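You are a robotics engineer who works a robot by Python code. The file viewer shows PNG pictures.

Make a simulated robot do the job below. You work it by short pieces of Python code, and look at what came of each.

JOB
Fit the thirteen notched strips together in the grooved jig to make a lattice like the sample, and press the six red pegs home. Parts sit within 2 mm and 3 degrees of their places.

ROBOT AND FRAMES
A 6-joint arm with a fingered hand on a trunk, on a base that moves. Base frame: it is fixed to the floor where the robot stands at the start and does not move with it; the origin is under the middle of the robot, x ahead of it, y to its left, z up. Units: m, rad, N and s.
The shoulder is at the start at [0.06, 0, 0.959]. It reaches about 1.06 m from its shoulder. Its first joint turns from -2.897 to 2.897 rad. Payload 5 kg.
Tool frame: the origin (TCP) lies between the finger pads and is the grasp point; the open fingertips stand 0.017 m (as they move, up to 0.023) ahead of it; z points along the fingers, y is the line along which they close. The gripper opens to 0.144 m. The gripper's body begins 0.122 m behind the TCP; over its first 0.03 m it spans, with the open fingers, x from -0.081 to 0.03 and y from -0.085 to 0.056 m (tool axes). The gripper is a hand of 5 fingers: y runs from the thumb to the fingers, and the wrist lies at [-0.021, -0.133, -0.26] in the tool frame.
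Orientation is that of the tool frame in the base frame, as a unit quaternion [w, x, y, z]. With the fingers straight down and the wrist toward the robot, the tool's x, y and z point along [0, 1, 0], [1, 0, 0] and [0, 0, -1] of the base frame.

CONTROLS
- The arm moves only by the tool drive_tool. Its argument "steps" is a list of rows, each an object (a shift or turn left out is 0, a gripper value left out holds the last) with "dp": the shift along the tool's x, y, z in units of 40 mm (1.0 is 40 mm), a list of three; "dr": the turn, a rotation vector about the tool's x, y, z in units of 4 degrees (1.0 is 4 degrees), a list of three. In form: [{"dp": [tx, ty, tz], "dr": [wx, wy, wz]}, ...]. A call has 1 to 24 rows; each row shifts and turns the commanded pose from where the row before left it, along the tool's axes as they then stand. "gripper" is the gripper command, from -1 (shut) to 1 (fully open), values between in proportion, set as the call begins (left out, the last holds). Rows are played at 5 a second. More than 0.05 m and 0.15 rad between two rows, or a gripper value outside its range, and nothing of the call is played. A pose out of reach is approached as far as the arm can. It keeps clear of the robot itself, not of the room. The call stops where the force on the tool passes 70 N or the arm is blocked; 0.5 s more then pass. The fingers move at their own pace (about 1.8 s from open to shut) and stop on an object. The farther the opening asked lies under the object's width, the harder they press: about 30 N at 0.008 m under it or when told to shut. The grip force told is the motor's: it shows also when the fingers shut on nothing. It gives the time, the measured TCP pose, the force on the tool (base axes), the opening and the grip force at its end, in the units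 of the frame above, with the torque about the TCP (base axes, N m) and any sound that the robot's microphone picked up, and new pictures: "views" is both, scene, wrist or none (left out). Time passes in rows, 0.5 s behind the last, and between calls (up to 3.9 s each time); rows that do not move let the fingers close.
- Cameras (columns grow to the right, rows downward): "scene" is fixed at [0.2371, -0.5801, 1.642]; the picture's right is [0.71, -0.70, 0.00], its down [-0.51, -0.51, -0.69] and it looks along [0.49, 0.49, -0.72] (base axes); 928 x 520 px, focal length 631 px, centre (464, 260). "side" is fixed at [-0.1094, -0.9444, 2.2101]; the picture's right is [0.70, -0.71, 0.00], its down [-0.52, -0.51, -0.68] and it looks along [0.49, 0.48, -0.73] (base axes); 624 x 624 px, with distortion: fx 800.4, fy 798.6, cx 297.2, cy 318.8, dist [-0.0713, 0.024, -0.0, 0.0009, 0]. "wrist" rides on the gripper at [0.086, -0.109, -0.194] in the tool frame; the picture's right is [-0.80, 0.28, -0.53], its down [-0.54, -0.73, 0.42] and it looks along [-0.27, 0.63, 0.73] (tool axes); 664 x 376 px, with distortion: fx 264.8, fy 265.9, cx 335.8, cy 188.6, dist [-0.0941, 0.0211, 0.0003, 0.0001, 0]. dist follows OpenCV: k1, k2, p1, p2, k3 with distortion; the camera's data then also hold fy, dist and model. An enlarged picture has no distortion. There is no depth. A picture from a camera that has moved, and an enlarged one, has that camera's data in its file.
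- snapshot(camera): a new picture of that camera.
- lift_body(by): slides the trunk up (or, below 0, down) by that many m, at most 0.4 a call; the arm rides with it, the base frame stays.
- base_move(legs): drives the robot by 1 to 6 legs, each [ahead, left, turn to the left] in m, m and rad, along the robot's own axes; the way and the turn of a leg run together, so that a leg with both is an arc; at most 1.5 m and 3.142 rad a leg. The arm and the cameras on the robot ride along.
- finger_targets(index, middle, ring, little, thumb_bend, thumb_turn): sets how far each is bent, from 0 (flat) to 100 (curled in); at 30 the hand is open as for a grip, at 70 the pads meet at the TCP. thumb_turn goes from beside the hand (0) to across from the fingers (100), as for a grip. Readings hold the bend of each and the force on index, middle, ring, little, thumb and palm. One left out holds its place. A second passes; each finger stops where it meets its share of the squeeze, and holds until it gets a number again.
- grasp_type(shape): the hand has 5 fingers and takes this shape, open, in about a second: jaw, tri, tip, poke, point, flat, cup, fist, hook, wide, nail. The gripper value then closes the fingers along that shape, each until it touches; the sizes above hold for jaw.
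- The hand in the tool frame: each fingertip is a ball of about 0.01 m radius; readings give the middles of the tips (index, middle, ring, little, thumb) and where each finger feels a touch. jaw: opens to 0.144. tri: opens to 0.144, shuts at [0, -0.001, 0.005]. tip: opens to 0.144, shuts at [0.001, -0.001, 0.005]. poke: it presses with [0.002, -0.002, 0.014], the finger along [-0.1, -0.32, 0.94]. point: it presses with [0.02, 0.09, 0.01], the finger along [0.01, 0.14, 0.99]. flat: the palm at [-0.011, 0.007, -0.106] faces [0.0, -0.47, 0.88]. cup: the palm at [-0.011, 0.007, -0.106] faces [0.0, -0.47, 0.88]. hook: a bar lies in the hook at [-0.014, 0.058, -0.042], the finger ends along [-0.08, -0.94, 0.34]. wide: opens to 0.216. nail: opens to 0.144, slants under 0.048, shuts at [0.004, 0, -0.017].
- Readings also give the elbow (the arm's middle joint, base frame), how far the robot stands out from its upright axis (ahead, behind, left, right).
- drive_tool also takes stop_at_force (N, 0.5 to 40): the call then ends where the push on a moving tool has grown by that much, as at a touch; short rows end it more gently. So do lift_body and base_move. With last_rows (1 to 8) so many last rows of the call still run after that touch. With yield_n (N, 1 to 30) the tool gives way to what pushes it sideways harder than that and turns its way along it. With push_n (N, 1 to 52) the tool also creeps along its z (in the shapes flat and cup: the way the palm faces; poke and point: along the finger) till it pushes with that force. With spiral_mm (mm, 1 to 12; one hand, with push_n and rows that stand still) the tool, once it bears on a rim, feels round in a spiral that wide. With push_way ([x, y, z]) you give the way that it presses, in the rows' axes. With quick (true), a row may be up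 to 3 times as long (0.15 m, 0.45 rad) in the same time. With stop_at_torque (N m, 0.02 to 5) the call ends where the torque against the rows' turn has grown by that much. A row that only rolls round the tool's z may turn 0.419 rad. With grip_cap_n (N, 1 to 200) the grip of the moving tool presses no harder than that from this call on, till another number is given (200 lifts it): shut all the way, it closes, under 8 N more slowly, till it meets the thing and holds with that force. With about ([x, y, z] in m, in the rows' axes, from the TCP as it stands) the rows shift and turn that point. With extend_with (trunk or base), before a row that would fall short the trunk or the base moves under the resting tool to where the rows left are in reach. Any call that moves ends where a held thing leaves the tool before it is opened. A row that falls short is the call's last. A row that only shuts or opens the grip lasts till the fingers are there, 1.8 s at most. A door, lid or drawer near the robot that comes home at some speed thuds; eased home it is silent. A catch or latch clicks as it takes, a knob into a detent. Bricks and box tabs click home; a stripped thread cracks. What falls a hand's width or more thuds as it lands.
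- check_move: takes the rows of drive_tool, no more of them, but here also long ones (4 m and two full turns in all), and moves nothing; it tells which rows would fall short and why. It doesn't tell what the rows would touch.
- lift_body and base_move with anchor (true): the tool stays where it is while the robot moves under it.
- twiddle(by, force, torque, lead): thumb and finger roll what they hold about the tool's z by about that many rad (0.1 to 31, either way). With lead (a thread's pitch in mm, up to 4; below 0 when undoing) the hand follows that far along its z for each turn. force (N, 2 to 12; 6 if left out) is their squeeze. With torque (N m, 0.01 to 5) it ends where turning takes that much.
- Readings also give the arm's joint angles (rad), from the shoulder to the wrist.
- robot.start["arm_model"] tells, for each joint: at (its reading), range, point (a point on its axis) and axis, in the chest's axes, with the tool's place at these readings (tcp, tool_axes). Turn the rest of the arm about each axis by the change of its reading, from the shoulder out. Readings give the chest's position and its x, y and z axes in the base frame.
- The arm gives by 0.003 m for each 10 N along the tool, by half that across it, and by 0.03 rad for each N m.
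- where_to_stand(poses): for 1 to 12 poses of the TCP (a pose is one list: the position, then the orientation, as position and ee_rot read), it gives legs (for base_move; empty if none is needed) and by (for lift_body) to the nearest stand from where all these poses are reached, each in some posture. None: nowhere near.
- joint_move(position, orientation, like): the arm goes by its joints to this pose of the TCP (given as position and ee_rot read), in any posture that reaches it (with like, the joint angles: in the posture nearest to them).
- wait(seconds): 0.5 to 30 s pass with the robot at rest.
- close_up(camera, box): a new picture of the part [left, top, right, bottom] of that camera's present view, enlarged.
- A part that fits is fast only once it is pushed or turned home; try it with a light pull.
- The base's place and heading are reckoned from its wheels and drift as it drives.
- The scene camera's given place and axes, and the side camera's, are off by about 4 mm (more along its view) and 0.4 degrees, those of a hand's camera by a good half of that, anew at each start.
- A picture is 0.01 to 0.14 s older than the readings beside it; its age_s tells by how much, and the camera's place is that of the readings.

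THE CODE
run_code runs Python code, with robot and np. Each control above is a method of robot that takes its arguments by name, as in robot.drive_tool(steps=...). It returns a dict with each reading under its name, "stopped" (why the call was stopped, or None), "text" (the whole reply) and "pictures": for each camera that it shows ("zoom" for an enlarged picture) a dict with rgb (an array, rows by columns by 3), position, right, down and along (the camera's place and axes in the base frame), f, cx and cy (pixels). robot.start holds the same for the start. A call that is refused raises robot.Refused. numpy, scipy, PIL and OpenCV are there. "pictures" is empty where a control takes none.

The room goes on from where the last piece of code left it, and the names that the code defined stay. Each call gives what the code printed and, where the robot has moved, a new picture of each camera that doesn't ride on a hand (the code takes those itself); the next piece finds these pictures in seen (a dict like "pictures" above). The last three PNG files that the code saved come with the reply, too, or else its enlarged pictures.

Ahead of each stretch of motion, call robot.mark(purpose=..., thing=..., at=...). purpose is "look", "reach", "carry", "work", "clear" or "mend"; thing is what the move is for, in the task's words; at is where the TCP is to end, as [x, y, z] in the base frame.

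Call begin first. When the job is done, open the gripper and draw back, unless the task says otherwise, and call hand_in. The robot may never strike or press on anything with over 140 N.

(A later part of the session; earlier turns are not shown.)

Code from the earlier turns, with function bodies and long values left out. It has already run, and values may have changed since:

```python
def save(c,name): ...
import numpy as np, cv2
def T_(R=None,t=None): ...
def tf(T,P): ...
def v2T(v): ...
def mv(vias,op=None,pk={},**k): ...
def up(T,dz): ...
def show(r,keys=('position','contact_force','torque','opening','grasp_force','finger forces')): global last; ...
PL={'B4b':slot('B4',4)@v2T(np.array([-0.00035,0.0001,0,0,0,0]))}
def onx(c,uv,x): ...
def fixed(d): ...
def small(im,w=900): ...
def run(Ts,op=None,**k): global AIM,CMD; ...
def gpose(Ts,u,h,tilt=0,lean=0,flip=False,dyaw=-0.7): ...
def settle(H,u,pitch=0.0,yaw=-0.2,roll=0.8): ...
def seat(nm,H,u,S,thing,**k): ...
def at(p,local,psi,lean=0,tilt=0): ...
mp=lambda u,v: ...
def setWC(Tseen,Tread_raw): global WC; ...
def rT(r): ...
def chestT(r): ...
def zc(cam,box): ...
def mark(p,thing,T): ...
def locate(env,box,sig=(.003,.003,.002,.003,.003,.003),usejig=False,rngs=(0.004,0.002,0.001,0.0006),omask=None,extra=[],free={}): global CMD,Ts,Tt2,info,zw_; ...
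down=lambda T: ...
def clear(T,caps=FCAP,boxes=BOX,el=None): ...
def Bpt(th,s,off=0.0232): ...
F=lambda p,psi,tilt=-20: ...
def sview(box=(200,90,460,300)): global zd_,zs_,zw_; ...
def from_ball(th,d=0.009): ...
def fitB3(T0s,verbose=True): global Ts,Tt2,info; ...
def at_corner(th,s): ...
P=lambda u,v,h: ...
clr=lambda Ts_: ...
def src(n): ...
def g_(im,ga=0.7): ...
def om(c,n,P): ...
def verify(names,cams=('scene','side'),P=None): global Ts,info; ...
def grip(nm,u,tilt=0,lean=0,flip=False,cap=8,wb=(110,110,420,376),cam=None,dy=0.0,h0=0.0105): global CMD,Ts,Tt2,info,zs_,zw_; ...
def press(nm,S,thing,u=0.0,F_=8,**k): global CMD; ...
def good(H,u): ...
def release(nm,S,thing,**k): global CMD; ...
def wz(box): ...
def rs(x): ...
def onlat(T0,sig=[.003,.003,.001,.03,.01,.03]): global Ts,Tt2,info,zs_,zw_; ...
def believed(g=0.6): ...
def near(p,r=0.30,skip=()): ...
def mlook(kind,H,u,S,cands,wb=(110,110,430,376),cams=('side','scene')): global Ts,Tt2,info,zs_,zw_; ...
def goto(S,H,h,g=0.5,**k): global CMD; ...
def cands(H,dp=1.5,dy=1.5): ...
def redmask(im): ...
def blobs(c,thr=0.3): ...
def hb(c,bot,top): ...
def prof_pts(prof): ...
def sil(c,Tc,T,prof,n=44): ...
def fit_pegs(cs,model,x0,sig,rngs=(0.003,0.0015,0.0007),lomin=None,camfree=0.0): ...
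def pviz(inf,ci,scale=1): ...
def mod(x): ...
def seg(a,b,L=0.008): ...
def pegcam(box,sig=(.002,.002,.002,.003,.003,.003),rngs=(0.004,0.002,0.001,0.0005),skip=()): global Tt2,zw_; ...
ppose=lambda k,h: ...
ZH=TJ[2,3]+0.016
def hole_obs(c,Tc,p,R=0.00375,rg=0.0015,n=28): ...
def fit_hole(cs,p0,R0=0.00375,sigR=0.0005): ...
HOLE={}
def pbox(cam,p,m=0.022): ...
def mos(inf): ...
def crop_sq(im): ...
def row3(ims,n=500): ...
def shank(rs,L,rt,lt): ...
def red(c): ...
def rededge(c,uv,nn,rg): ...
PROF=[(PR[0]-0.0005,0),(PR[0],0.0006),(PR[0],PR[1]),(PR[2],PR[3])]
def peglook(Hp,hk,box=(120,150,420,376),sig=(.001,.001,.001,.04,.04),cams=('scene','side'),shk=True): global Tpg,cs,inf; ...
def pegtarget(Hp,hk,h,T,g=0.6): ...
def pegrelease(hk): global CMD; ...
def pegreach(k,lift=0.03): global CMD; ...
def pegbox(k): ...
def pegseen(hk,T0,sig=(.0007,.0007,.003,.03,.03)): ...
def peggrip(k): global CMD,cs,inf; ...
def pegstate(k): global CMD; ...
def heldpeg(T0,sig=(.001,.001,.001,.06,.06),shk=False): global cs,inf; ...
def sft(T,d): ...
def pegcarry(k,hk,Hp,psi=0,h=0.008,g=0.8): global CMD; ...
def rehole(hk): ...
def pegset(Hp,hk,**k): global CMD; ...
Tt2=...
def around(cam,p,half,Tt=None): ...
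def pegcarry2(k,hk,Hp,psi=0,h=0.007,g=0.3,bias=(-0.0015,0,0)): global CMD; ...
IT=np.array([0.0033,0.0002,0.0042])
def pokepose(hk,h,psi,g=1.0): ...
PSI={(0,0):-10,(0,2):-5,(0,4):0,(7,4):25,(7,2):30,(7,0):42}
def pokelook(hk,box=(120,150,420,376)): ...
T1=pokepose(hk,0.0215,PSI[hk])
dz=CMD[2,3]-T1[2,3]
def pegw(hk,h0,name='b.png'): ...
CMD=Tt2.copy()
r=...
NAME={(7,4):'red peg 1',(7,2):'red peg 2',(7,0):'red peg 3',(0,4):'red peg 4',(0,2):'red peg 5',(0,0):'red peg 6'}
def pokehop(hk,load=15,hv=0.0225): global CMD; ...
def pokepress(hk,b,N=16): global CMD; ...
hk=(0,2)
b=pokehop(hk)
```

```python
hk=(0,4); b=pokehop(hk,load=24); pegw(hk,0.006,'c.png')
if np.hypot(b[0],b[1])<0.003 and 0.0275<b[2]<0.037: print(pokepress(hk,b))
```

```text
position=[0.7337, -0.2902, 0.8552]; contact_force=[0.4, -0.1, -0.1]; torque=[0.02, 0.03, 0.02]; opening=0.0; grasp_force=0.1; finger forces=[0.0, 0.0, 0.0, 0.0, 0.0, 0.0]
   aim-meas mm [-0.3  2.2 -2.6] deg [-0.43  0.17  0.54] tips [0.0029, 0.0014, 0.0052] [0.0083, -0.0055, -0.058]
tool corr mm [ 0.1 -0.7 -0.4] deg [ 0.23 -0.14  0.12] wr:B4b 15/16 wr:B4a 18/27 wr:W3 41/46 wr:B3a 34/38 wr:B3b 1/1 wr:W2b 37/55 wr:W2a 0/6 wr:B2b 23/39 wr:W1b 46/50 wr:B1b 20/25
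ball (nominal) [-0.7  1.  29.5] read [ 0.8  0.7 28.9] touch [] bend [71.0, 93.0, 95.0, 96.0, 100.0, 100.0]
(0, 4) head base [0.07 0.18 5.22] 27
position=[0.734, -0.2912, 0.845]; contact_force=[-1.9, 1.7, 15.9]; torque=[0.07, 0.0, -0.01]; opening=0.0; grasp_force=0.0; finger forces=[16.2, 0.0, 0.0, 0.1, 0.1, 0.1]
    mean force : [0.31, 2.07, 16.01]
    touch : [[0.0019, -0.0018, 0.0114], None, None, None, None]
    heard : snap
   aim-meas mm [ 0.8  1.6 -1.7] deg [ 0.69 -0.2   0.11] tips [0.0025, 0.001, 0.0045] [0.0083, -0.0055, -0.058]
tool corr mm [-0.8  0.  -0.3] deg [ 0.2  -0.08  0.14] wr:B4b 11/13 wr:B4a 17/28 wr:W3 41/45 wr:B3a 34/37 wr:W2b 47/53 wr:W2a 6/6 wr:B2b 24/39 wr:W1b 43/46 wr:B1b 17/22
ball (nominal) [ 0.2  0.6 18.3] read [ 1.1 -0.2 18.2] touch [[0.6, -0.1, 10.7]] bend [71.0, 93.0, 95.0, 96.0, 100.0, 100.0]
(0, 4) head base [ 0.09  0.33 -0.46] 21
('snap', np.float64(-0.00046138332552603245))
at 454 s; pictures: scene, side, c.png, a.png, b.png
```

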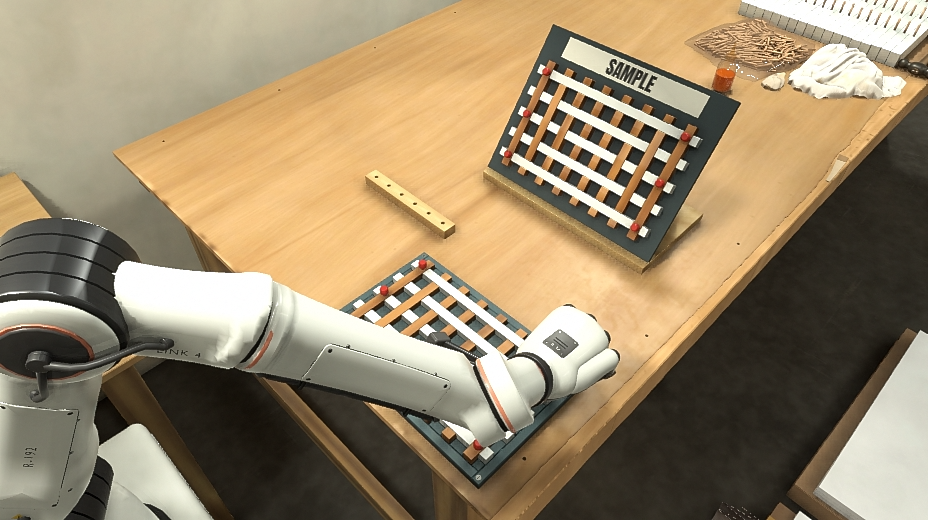

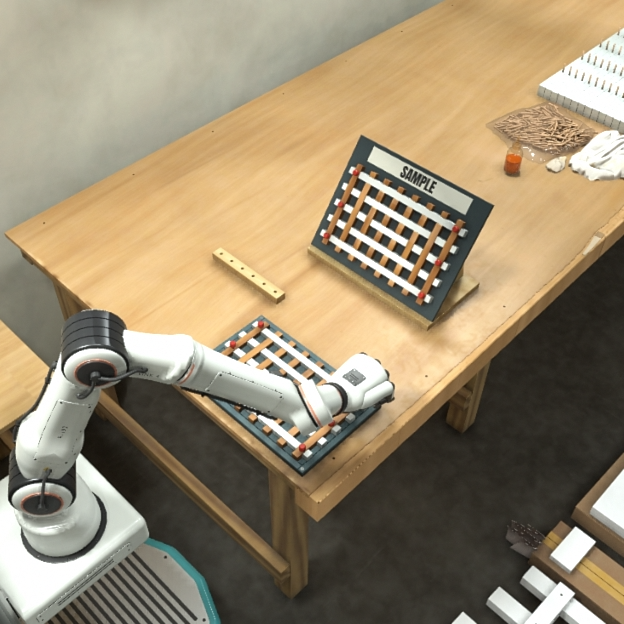

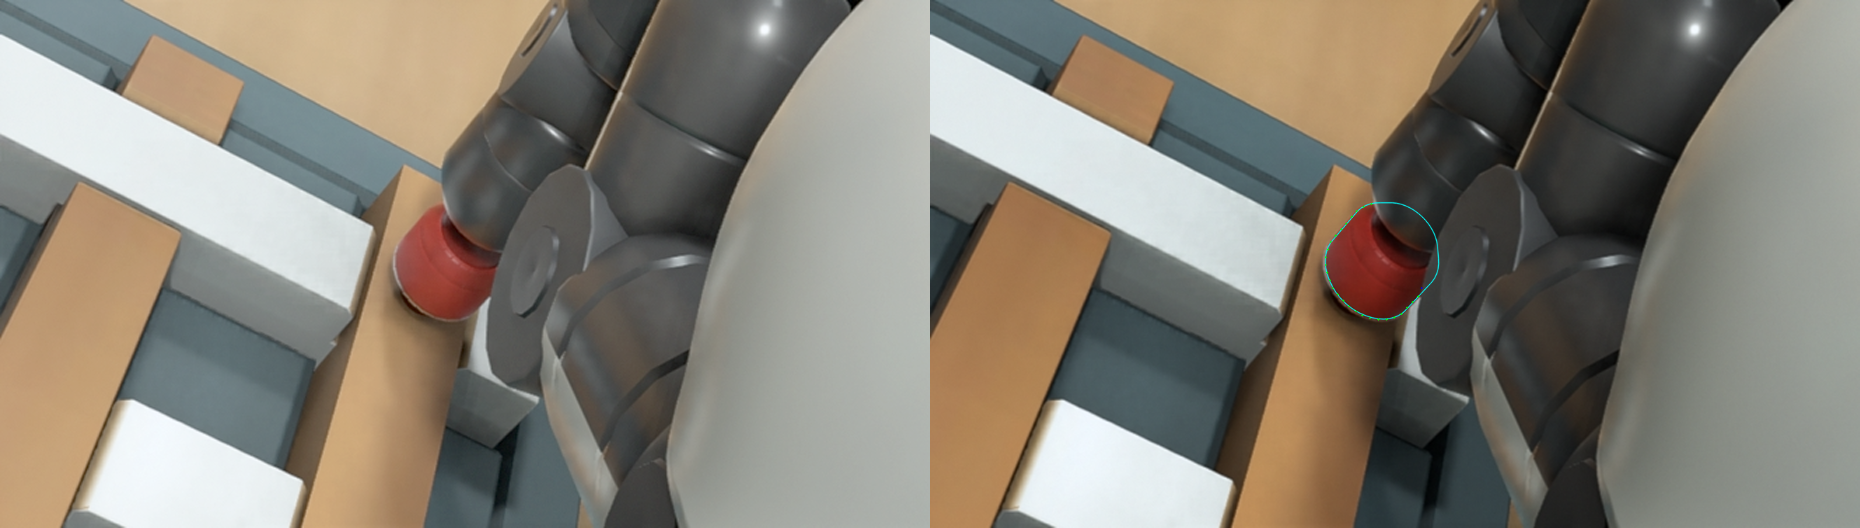

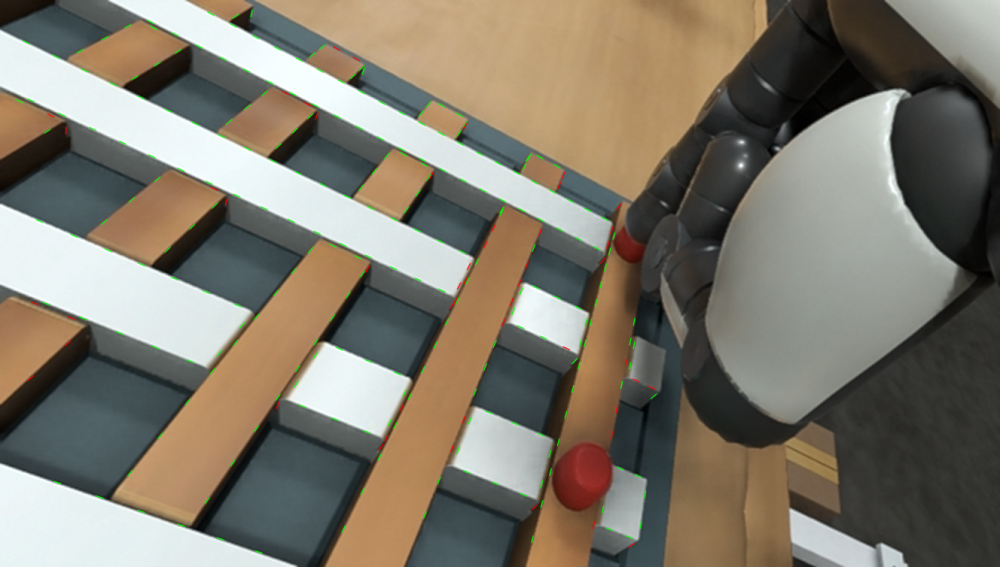

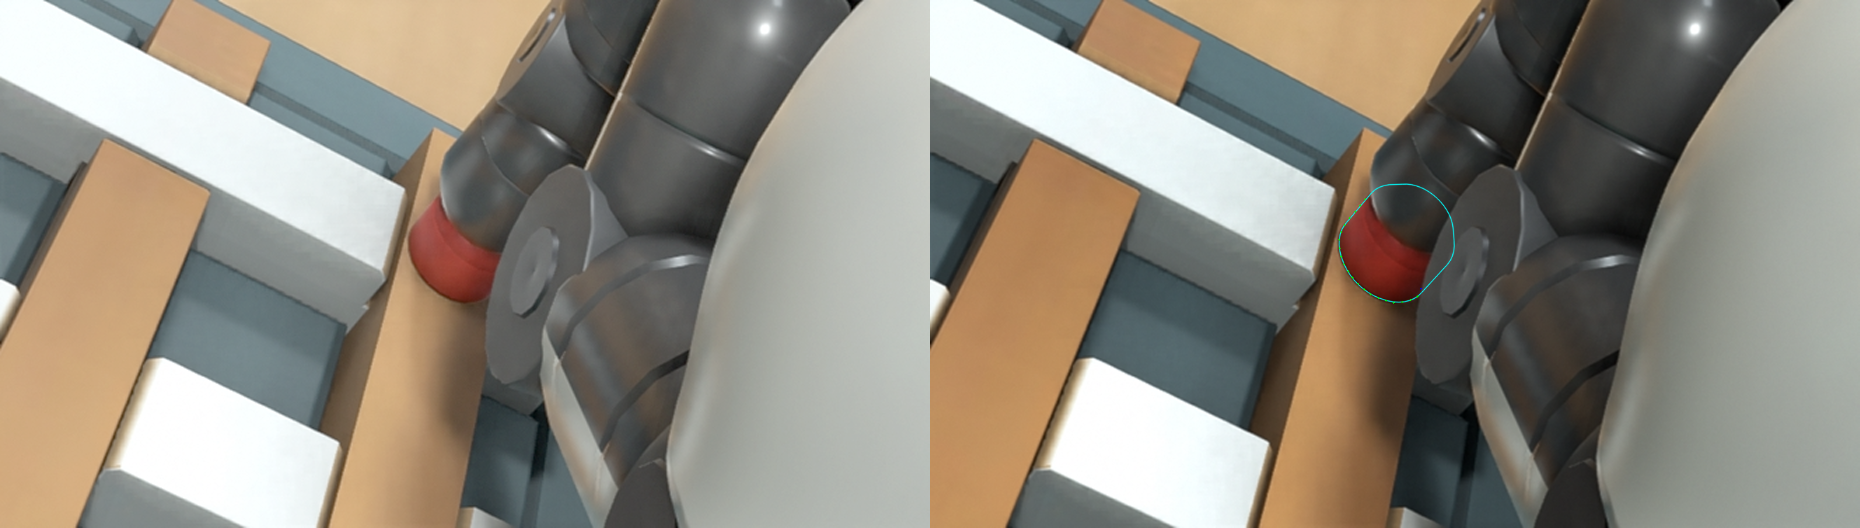

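```python
hk=(7,4); b=pokehop(hk,load=24,hv=0.025); T=pegw(hk,0.0055,'c.png')
```

```text
position=[0.7338, 0.0161, 0.8582]; contact_force=[-0.4, -0.5, -0.8]; torque=[-0.02, -0.01, 0.0]; opening=0.0; grasp_force=0.0; finger forces=[0.0, 0.0, 0.0, 0.0, 0.0, 0.1]
   aim-meas mm [ 0.3  2.7 -1.8] deg [-0.31  0.26  0.11] tips [0.0032, 0.0007, 0.0053] [0.0083, -0.0055, -0.058]
tool corr mm [0.1 0.5 0.5] deg [0.27 0.09 0.32] wr:B4b 10/10 wr:B4a 1/3 wr:W3 19/23 wr:B3b 8/9 wr:W2b 28/37 wr:W2a 6/7 wr:B2a 14/16 wr:W1b 21/30 wr:B1a 23/35
ball (nominal) [ 1.2 -0.4 32. ] read [ 2.  -0.1 31.1] touch [] bend [71.0, 93.0, 95.0, 96.0, 100.0, 100.0]
(7, 4) head base [0.02 0.06 5.92] 34
at 457 s; pictures: scene, side, a.png, c.png
```

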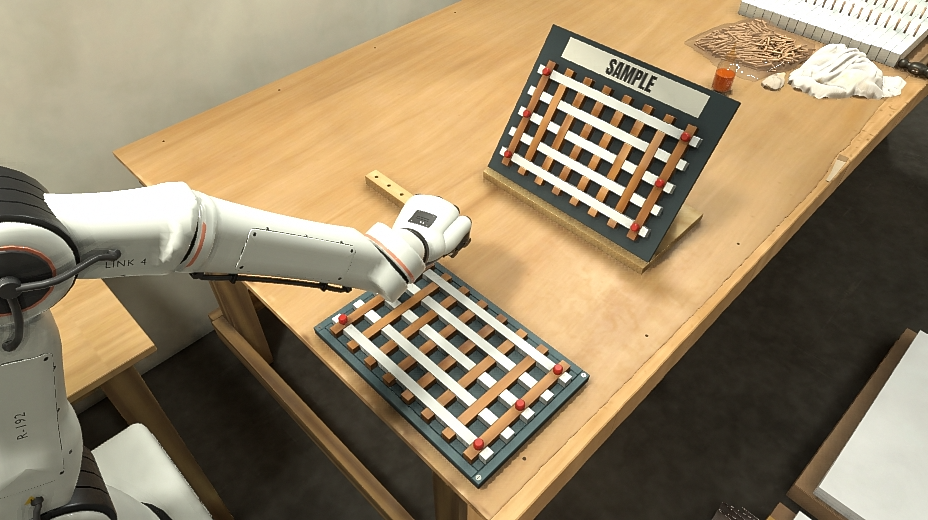

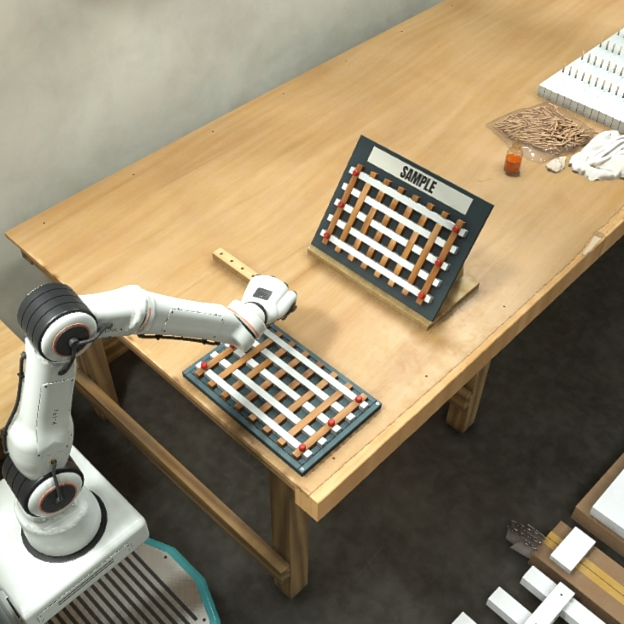

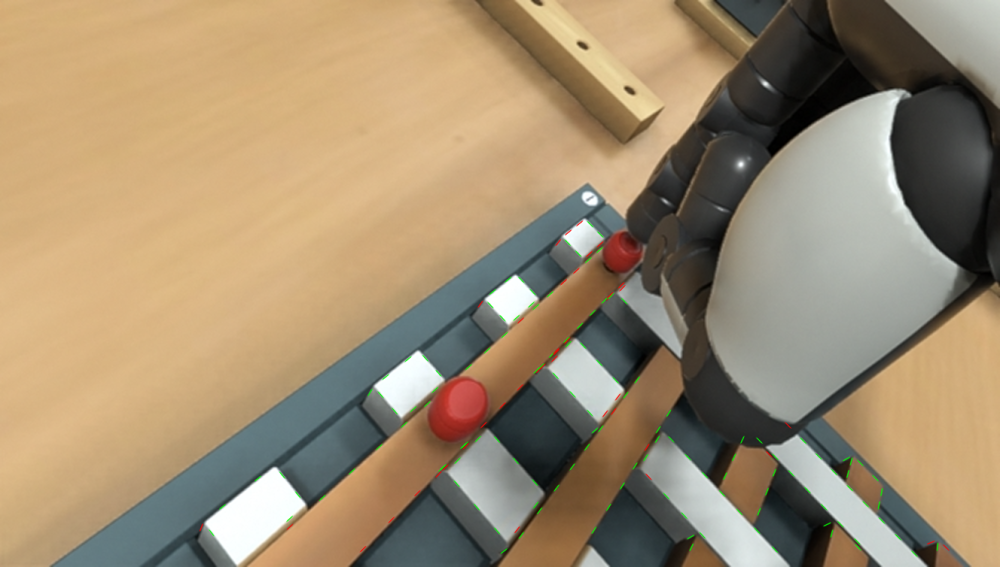

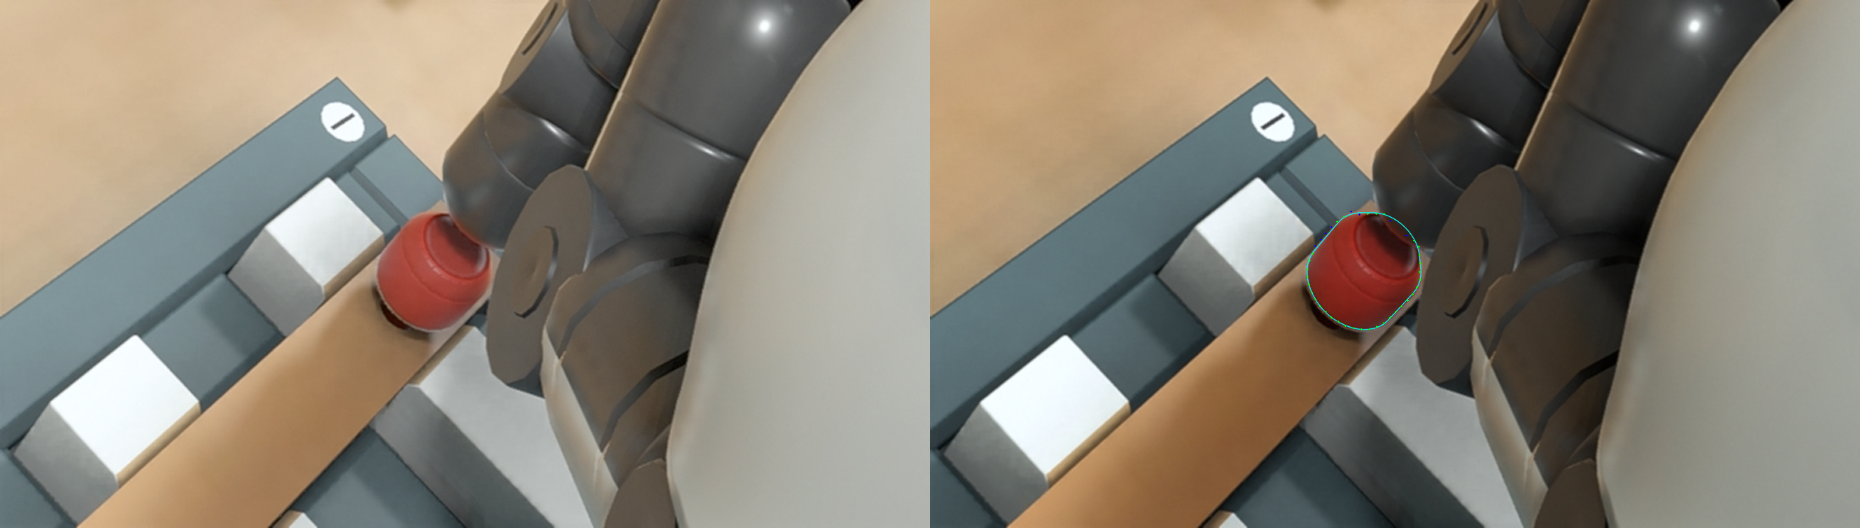

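```python
res_=pokepress(hk,b); print(res_)
if res_[0] and 'snap' in res_[0] and res_[1]<0.001:
    hk=(7,2); b=pokehop(hk,load=24,hv=0.025); T=pegw(hk,0.007,'c.png')
```

```text
position=[0.7343, 0.0159, 0.8434]; contact_force=[-0.5, 0.0, 16.2]; torque=[0.05, 0.01, 0.02]; opening=0.0; grasp_force=0.1; finger forces=[16.3, 0.0, 0.0, 0.0, 0.0, 0.1]
    mean force : [0.19, 0.99, 15.9]
    touch : [[0.0025, -0.0007, 0.0112], None, None, None, None]
    heard : snap
   aim-meas mm [ 0.7  2.9 -2.9] deg [ 1.04 -0.16  0.17] tips [0.0027, 0.0005, 0.0034] [0.0083, -0.0055, -0.058]
tool corr mm [-0.4  0.7  0.6] deg [0.27 0.08 0.26] wr:B4b 11/12 wr:B4a 2/4 wr:W3 18/23 wr:B3b 7/9 wr:W2b 32/36 wr:W2a 8/10 wr:B2a 14/16 wr:W1b 18/24 wr:B1a 23/35
ball (nominal) [ 1.4  0.1 17.9] read [ 1.7 -0.5 18.7] touch [[2.7, 0.6, 11.0]] bend [71.0, 93.0, 95.0, 96.0, 100.0, 100.0]
(7, 4) head base [-0.03  0.3  -0.05] 20
('snap', np.float64(-4.657319711942609e-05))
position=[0.6431, 0.0154, 0.8594]; contact_force=[-0.6, 0.4, -0.2]; torque=[0.01, 0.01, 0.01]; opening=0.0; grasp_force=0.0; finger forces=[0.0, 0.0, 0.0, 0.0, 0.0, 0.0]
   aim-meas mm [-0.8  4.9  0.1] deg [-0.33  0.22 -0.25] tips [0.0031, 0.0003, 0.0044] [0.0083, -0.0055, -0.058]
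tool corr mm [-0.4  1.  -0.6] deg [0.2  0.11 0.16] wr:B4b 17/21 wr:B4a 10/18 wr:W3 16/24 wr:B3b 4/13 wr:W2b 12/19 wr:W2a 28/32 wr:B2a 13/19 wr:W1b 10/17 wr:W1a 22/22 wr:B1a 18/37
ball (nominal) [-2.5 -0.4 33.9] read [-2.2 -0.4 33.8] touch [] bend [71.0, 93.0, 95.0, 96.0, 100.0, 100.0]
(7, 2) head base [-0.03 -0.    7.46] 26
at 461 s; pictures: scene, side, b.png, a.png, c.png
```

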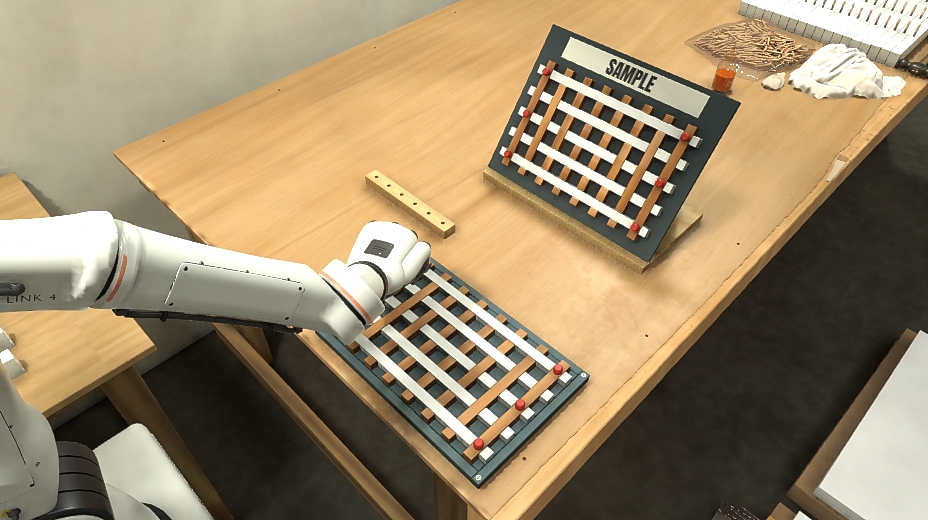

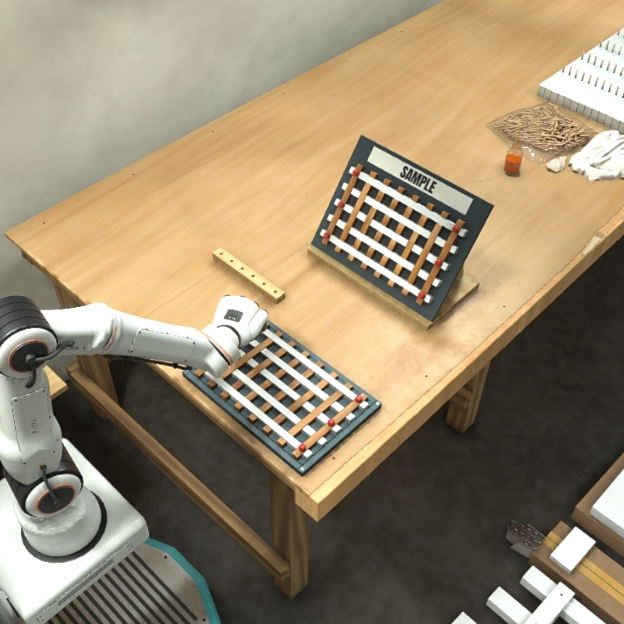

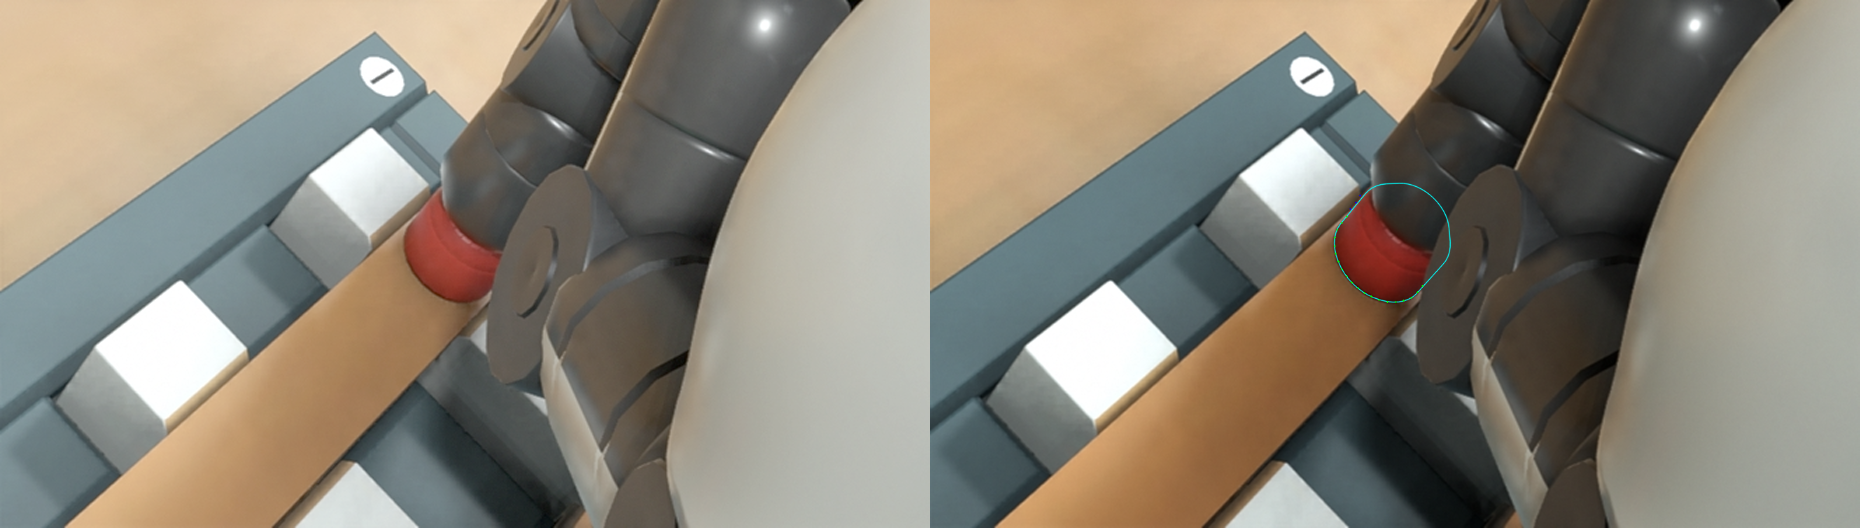

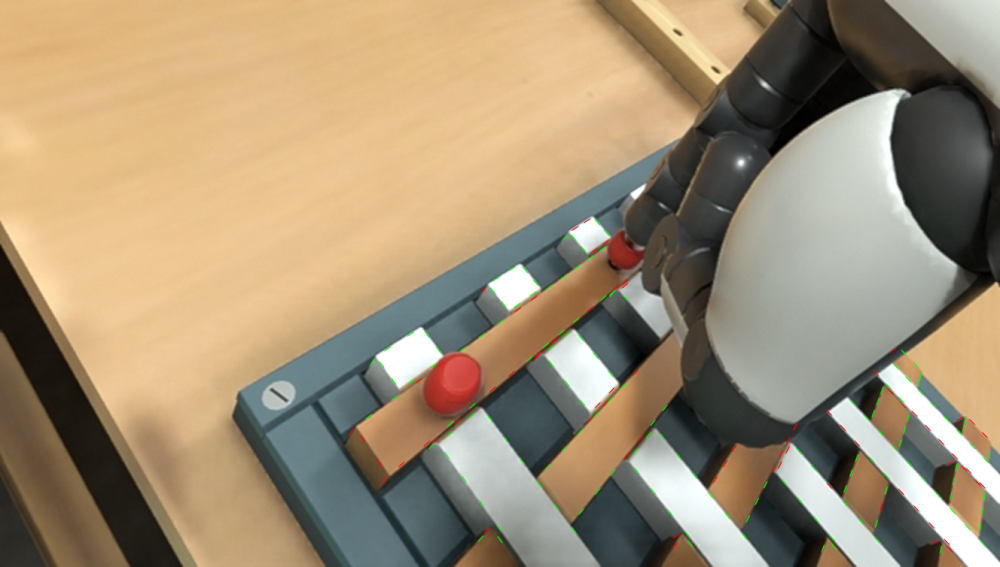

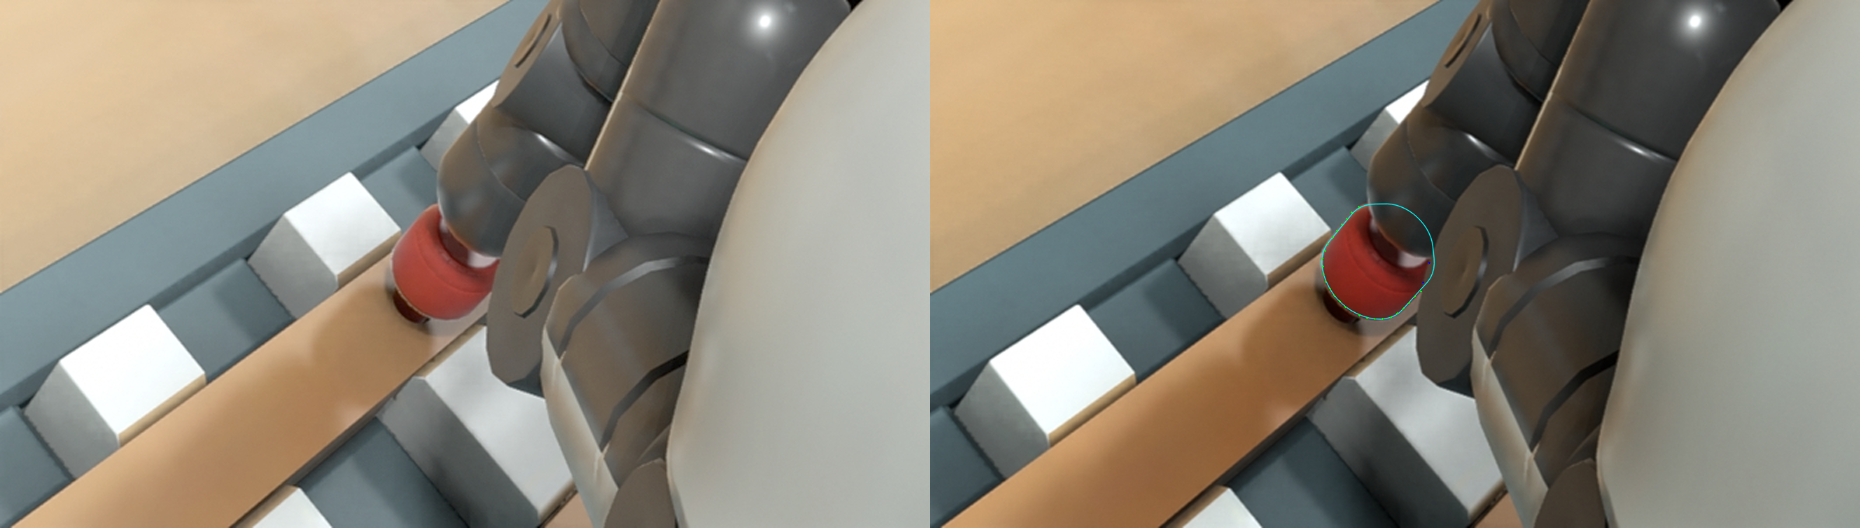

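```python
res_=pokepress(hk,b-[0,0,0.0015]); print(res_)
if res_[0] and 'snap' in res_[0] and res_[1]<0.001:
    hk=(7,0); b=pokehop(hk,load=24,hv=0.0235); T=pegw(hk,0.006,'c.png')
```

```text
position=[0.6457, 0.0162, 0.8451]; contact_force=[-2.7, -0.1, 15.8]; torque=[0.09, -0.04, 0.03]; opening=0.0; grasp_force=0.1; finger forces=[15.8, 0.1, 0.0, 0.1, 0.1, 0.1]
    mean force : [-2.56, 0.4, 15.68]
    touch : [[-0.0002, 0.0017, 0.0126], None, None, None, None]
    heard : snap
   aim-meas mm [ 0.2  2.8 -2.8] deg [0.75 0.02 0.09] tips [0.0032, -0.0015, 0.0045] [0.0083, -0.0055, -0.058]
tool corr mm [-0.4  0.9  2.1] deg [0.28 0.05 0.17] wr:B4b 19/23 wr:B4a 6/10 wr:W3 14/19 wr:B3b 0/14 wr:W2b 11/18 wr:W2a 29/32 wr:B2a 12/17 wr:W1b 13/14 wr:W1a 23/24 wr:B1a 18/31
ball (nominal) [ 0.2  0.8 20.1] read [-1.1 -0.  19.3] touch [[5.1, 0.5, 12.3]] bend [71.0, 93.0, 95.0, 96.0, 100.0, 100.0]
(7, 2) head base [-0.02  0.09  1.84] 20
('snap', np.float64(0.0018371384875385255))
at 463 s; pictures: scene, side, a.png, b.png
```

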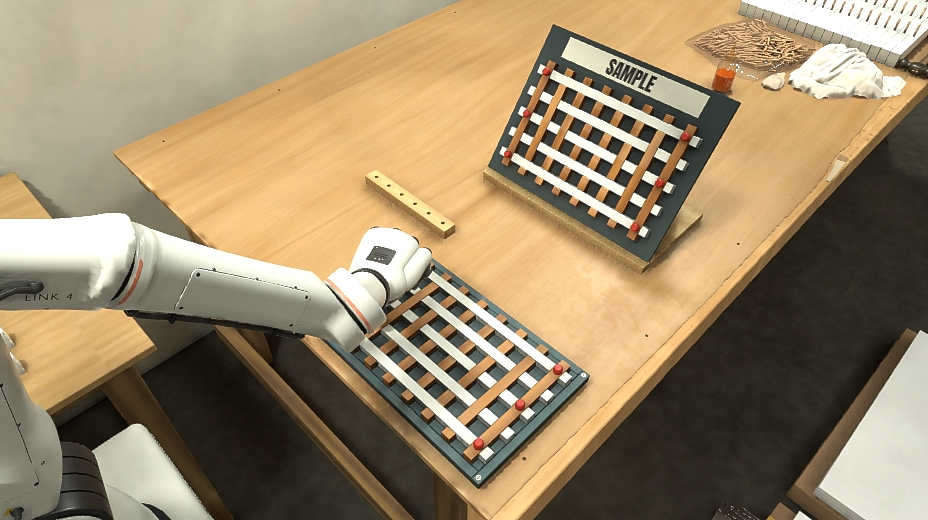

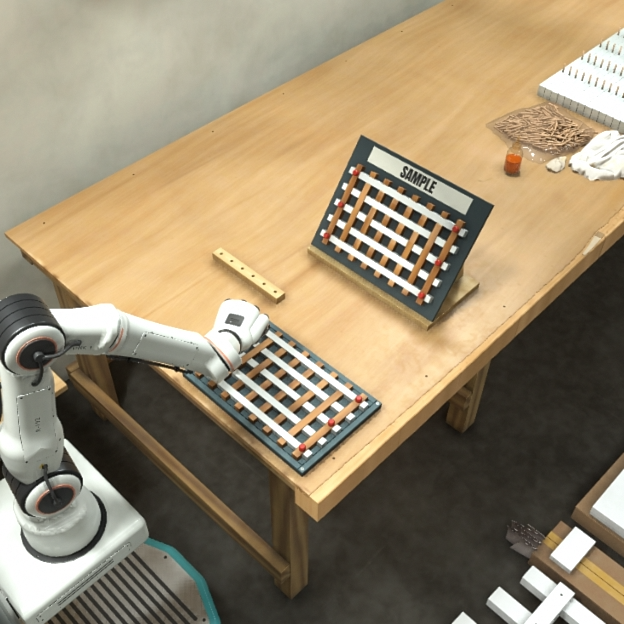

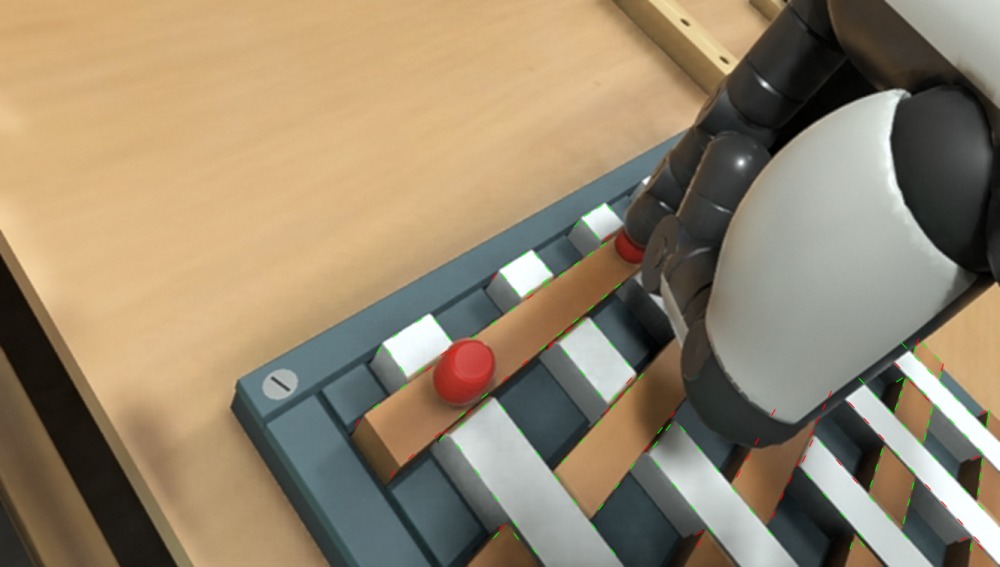

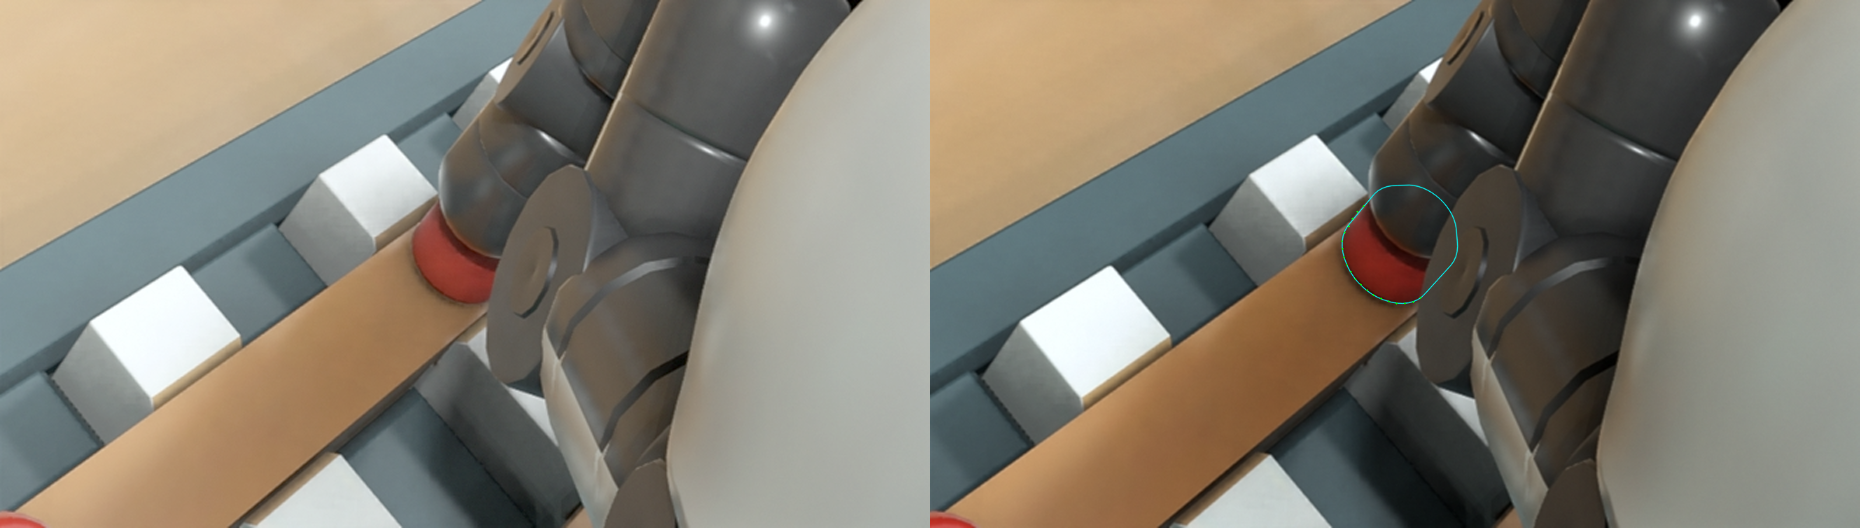

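```python
CMD=Tt2.copy(); mark('work',NAME[hk]+': press it home',pokepose(hk,0.0105,PSI[hk]))
r=run([sft(CMD,[-0.0012*f,0,-0.001*f]) for f in (0.6,1,1,1,1,1)],push_n=24,push_way=down(CMD))
pokelook(hk); T=pegw(hk,0.001)
```

```text
position=[0.6443, 0.0155, 0.8449]; contact_force=[-1.0, -1.5, 23.6]; torque=[0.07, -0.14, 0.0]; opening=0.0; grasp_force=0.1; finger forces=[23.2, 0.0, 0.0, 0.0, 0.1, 0.0]
    mean force : [-2.98, -0.91, 23.71]
    touch : [[-0.0016, 0.0029, 0.0141], None, None, None, None]
   aim-meas mm [0.7 2.9 1.1] deg [0.59 0.07 0.19] tips [0.0032, 0.0, 0.004] [0.0083, -0.0055, -0.058]
tool corr mm [ 0.7 -0.1  0.9] deg [0.25 0.01 0.12] wr:B4b 19/22 wr:B4a 6/10 wr:W3 15/21 wr:B3b 0/10 wr:W2b 11/18 wr:W2a 31/34 wr:B2a 9/18 wr:W1b 13/13 wr:W1a 23/24 wr:B1a 17/31
ball (nominal) [-0.9  0.4 19.3] read [-1.1  0.2 19.4] touch [[6.1, -0.1, 10.4]] bend [71.0, 93.0, 95.0, 96.0, 100.0, 100.0]
(7, 2) head base [-0.01  0.14  1.37] 18
at 465 s; pictures: scene, side, a.png, b.png
```

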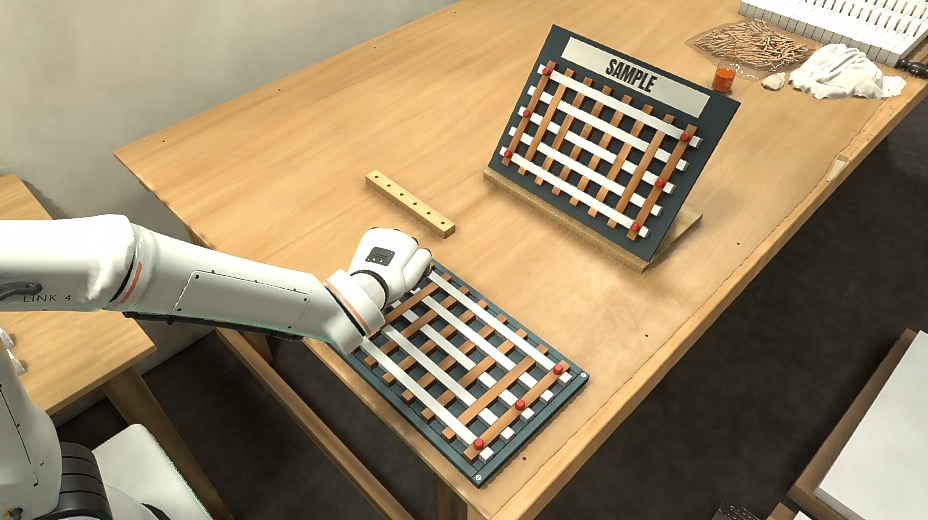

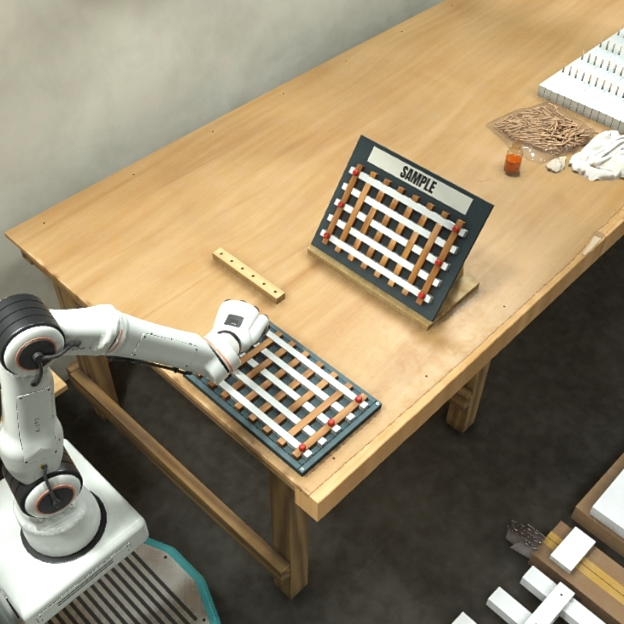

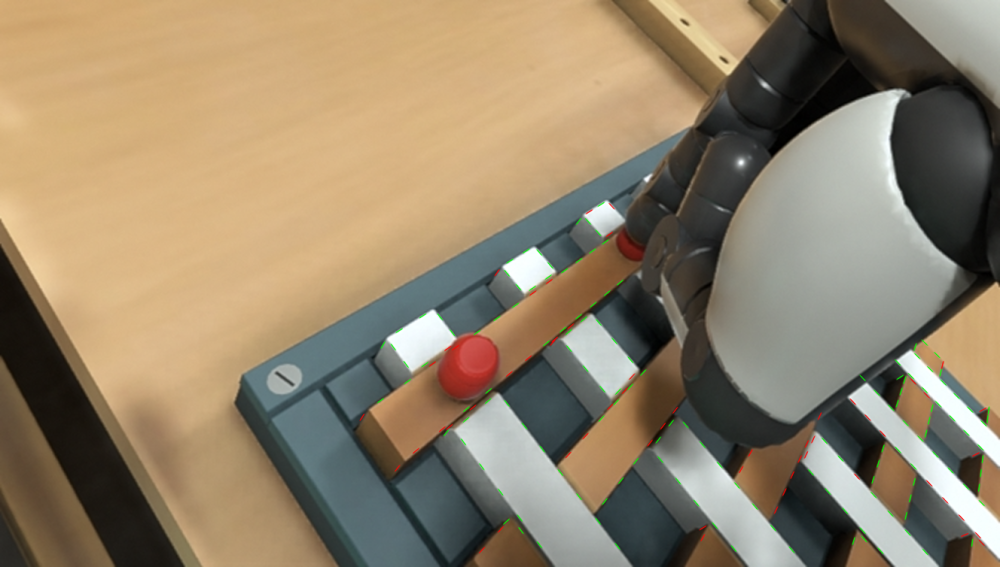

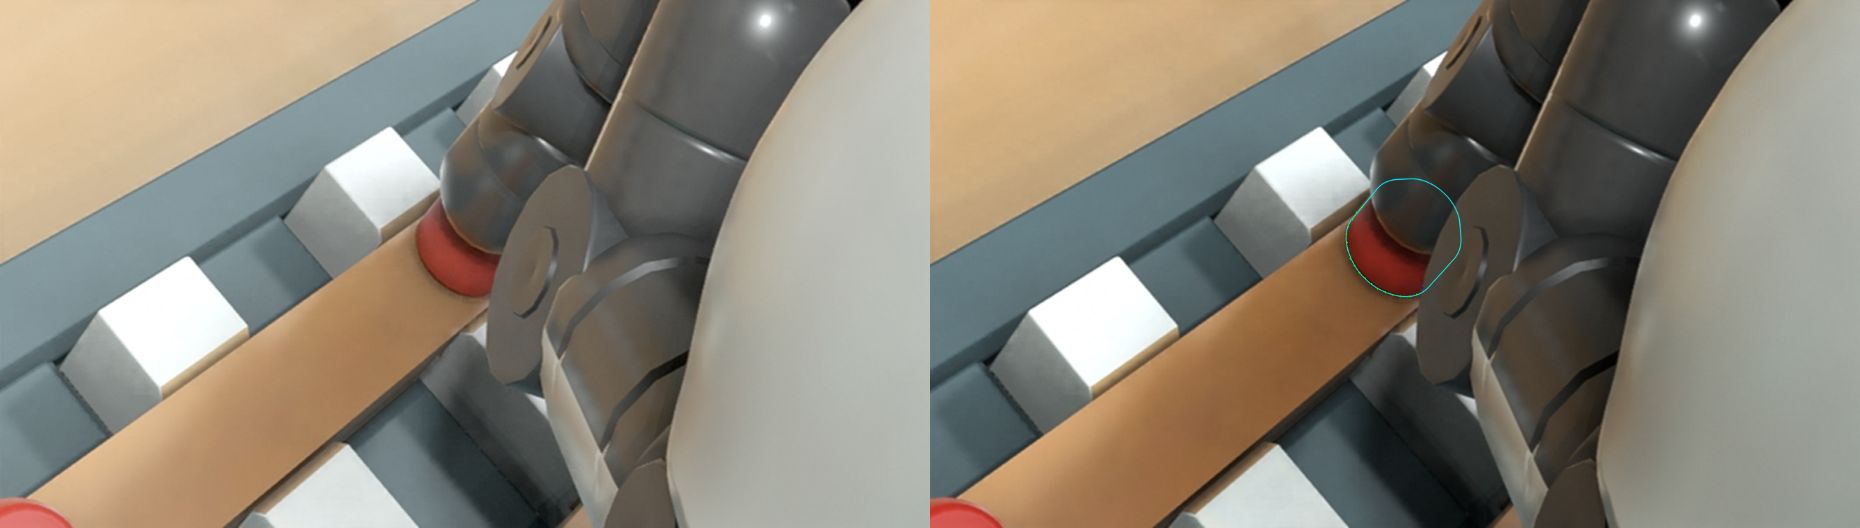

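```python
CMD=up(Tt2,-0.0072); T1=pokepose(hk,0.0205,PSI[hk]); T1=sft(T1,[0.0012,0.0006,0]); mark('mend',NAME[hk]+': lift the finger to press it again, centred',T1)
r=run([up(Tt2,-0.003),up(Tt2,0.003),up(T1,-0.002),T1])
b=pokelook(hk)
c0=wz((282,228,342,282)); T0=T_(np.eye(3),HOLE[hk]+[0,0,0.0005])
x,inf=fit_pegs([c0],lambda x:[(T0@v2T(np.r_[x,0]),PROF)],np.zeros(5),(.0003,.0003,.003,.05,.05),rngs=(0.002,0.001,0.0006)); T=T0@v2T(np.r_[x,0])
print(np.round((T[:3,3]-HOLE[hk])*1e3,2),np.round(np.degrees(T[:2,2]),1),[(int((np.abs(e)<0.00025).sum()),len(e)) for e in inf['e']])
save(row3([c0['rgb'],pviz(inf,0,2)],800),'b.png'); pegw(hk,0.001,'c.png')
```

```text
position=[0.6467, 0.0159, 0.8502]; contact_force=[-0.1, -0.7, -0.8]; torque=[-0.01, -0.02, 0.01]; opening=0.0; grasp_force=0.2; finger forces=[0.0, 0.0, 0.1, 0.0, 0.0, 0.0]
   aim-meas mm [ 0.9  4.4 -4.9] deg [-0.59 -0.05  0.53] tips [0.0024, 0.0007, 0.0037] [0.0083, -0.0055, -0.058]
tool corr mm [-1.2  0.2  0.2] deg [ 0.22 -0.    0.22] wr:B4b 20/23 wr:B4a 5/10 wr:W3 9/22 wr:B3b 2/14 wr:W2b 11/19 wr:W2a 28/33 wr:B2a 9/19 wr:W1b 12/16 wr:W1a 21/22 wr:B1a 19/32
ball (nominal) [ 1.1  0.3 24.9] read [ 1.9 -0.4 25.4] touch [] bend [71.0, 93.0, 95.0, 96.0, 100.0, 100.0]
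[-0.09  0.17  1.5 ] [-1.9  1.2] [(30, 32)]
(7, 2) head base [-0.04  0.25  1.19] 30
at 467 s; pictures: scene, side, a.png, b.png, c.png
```

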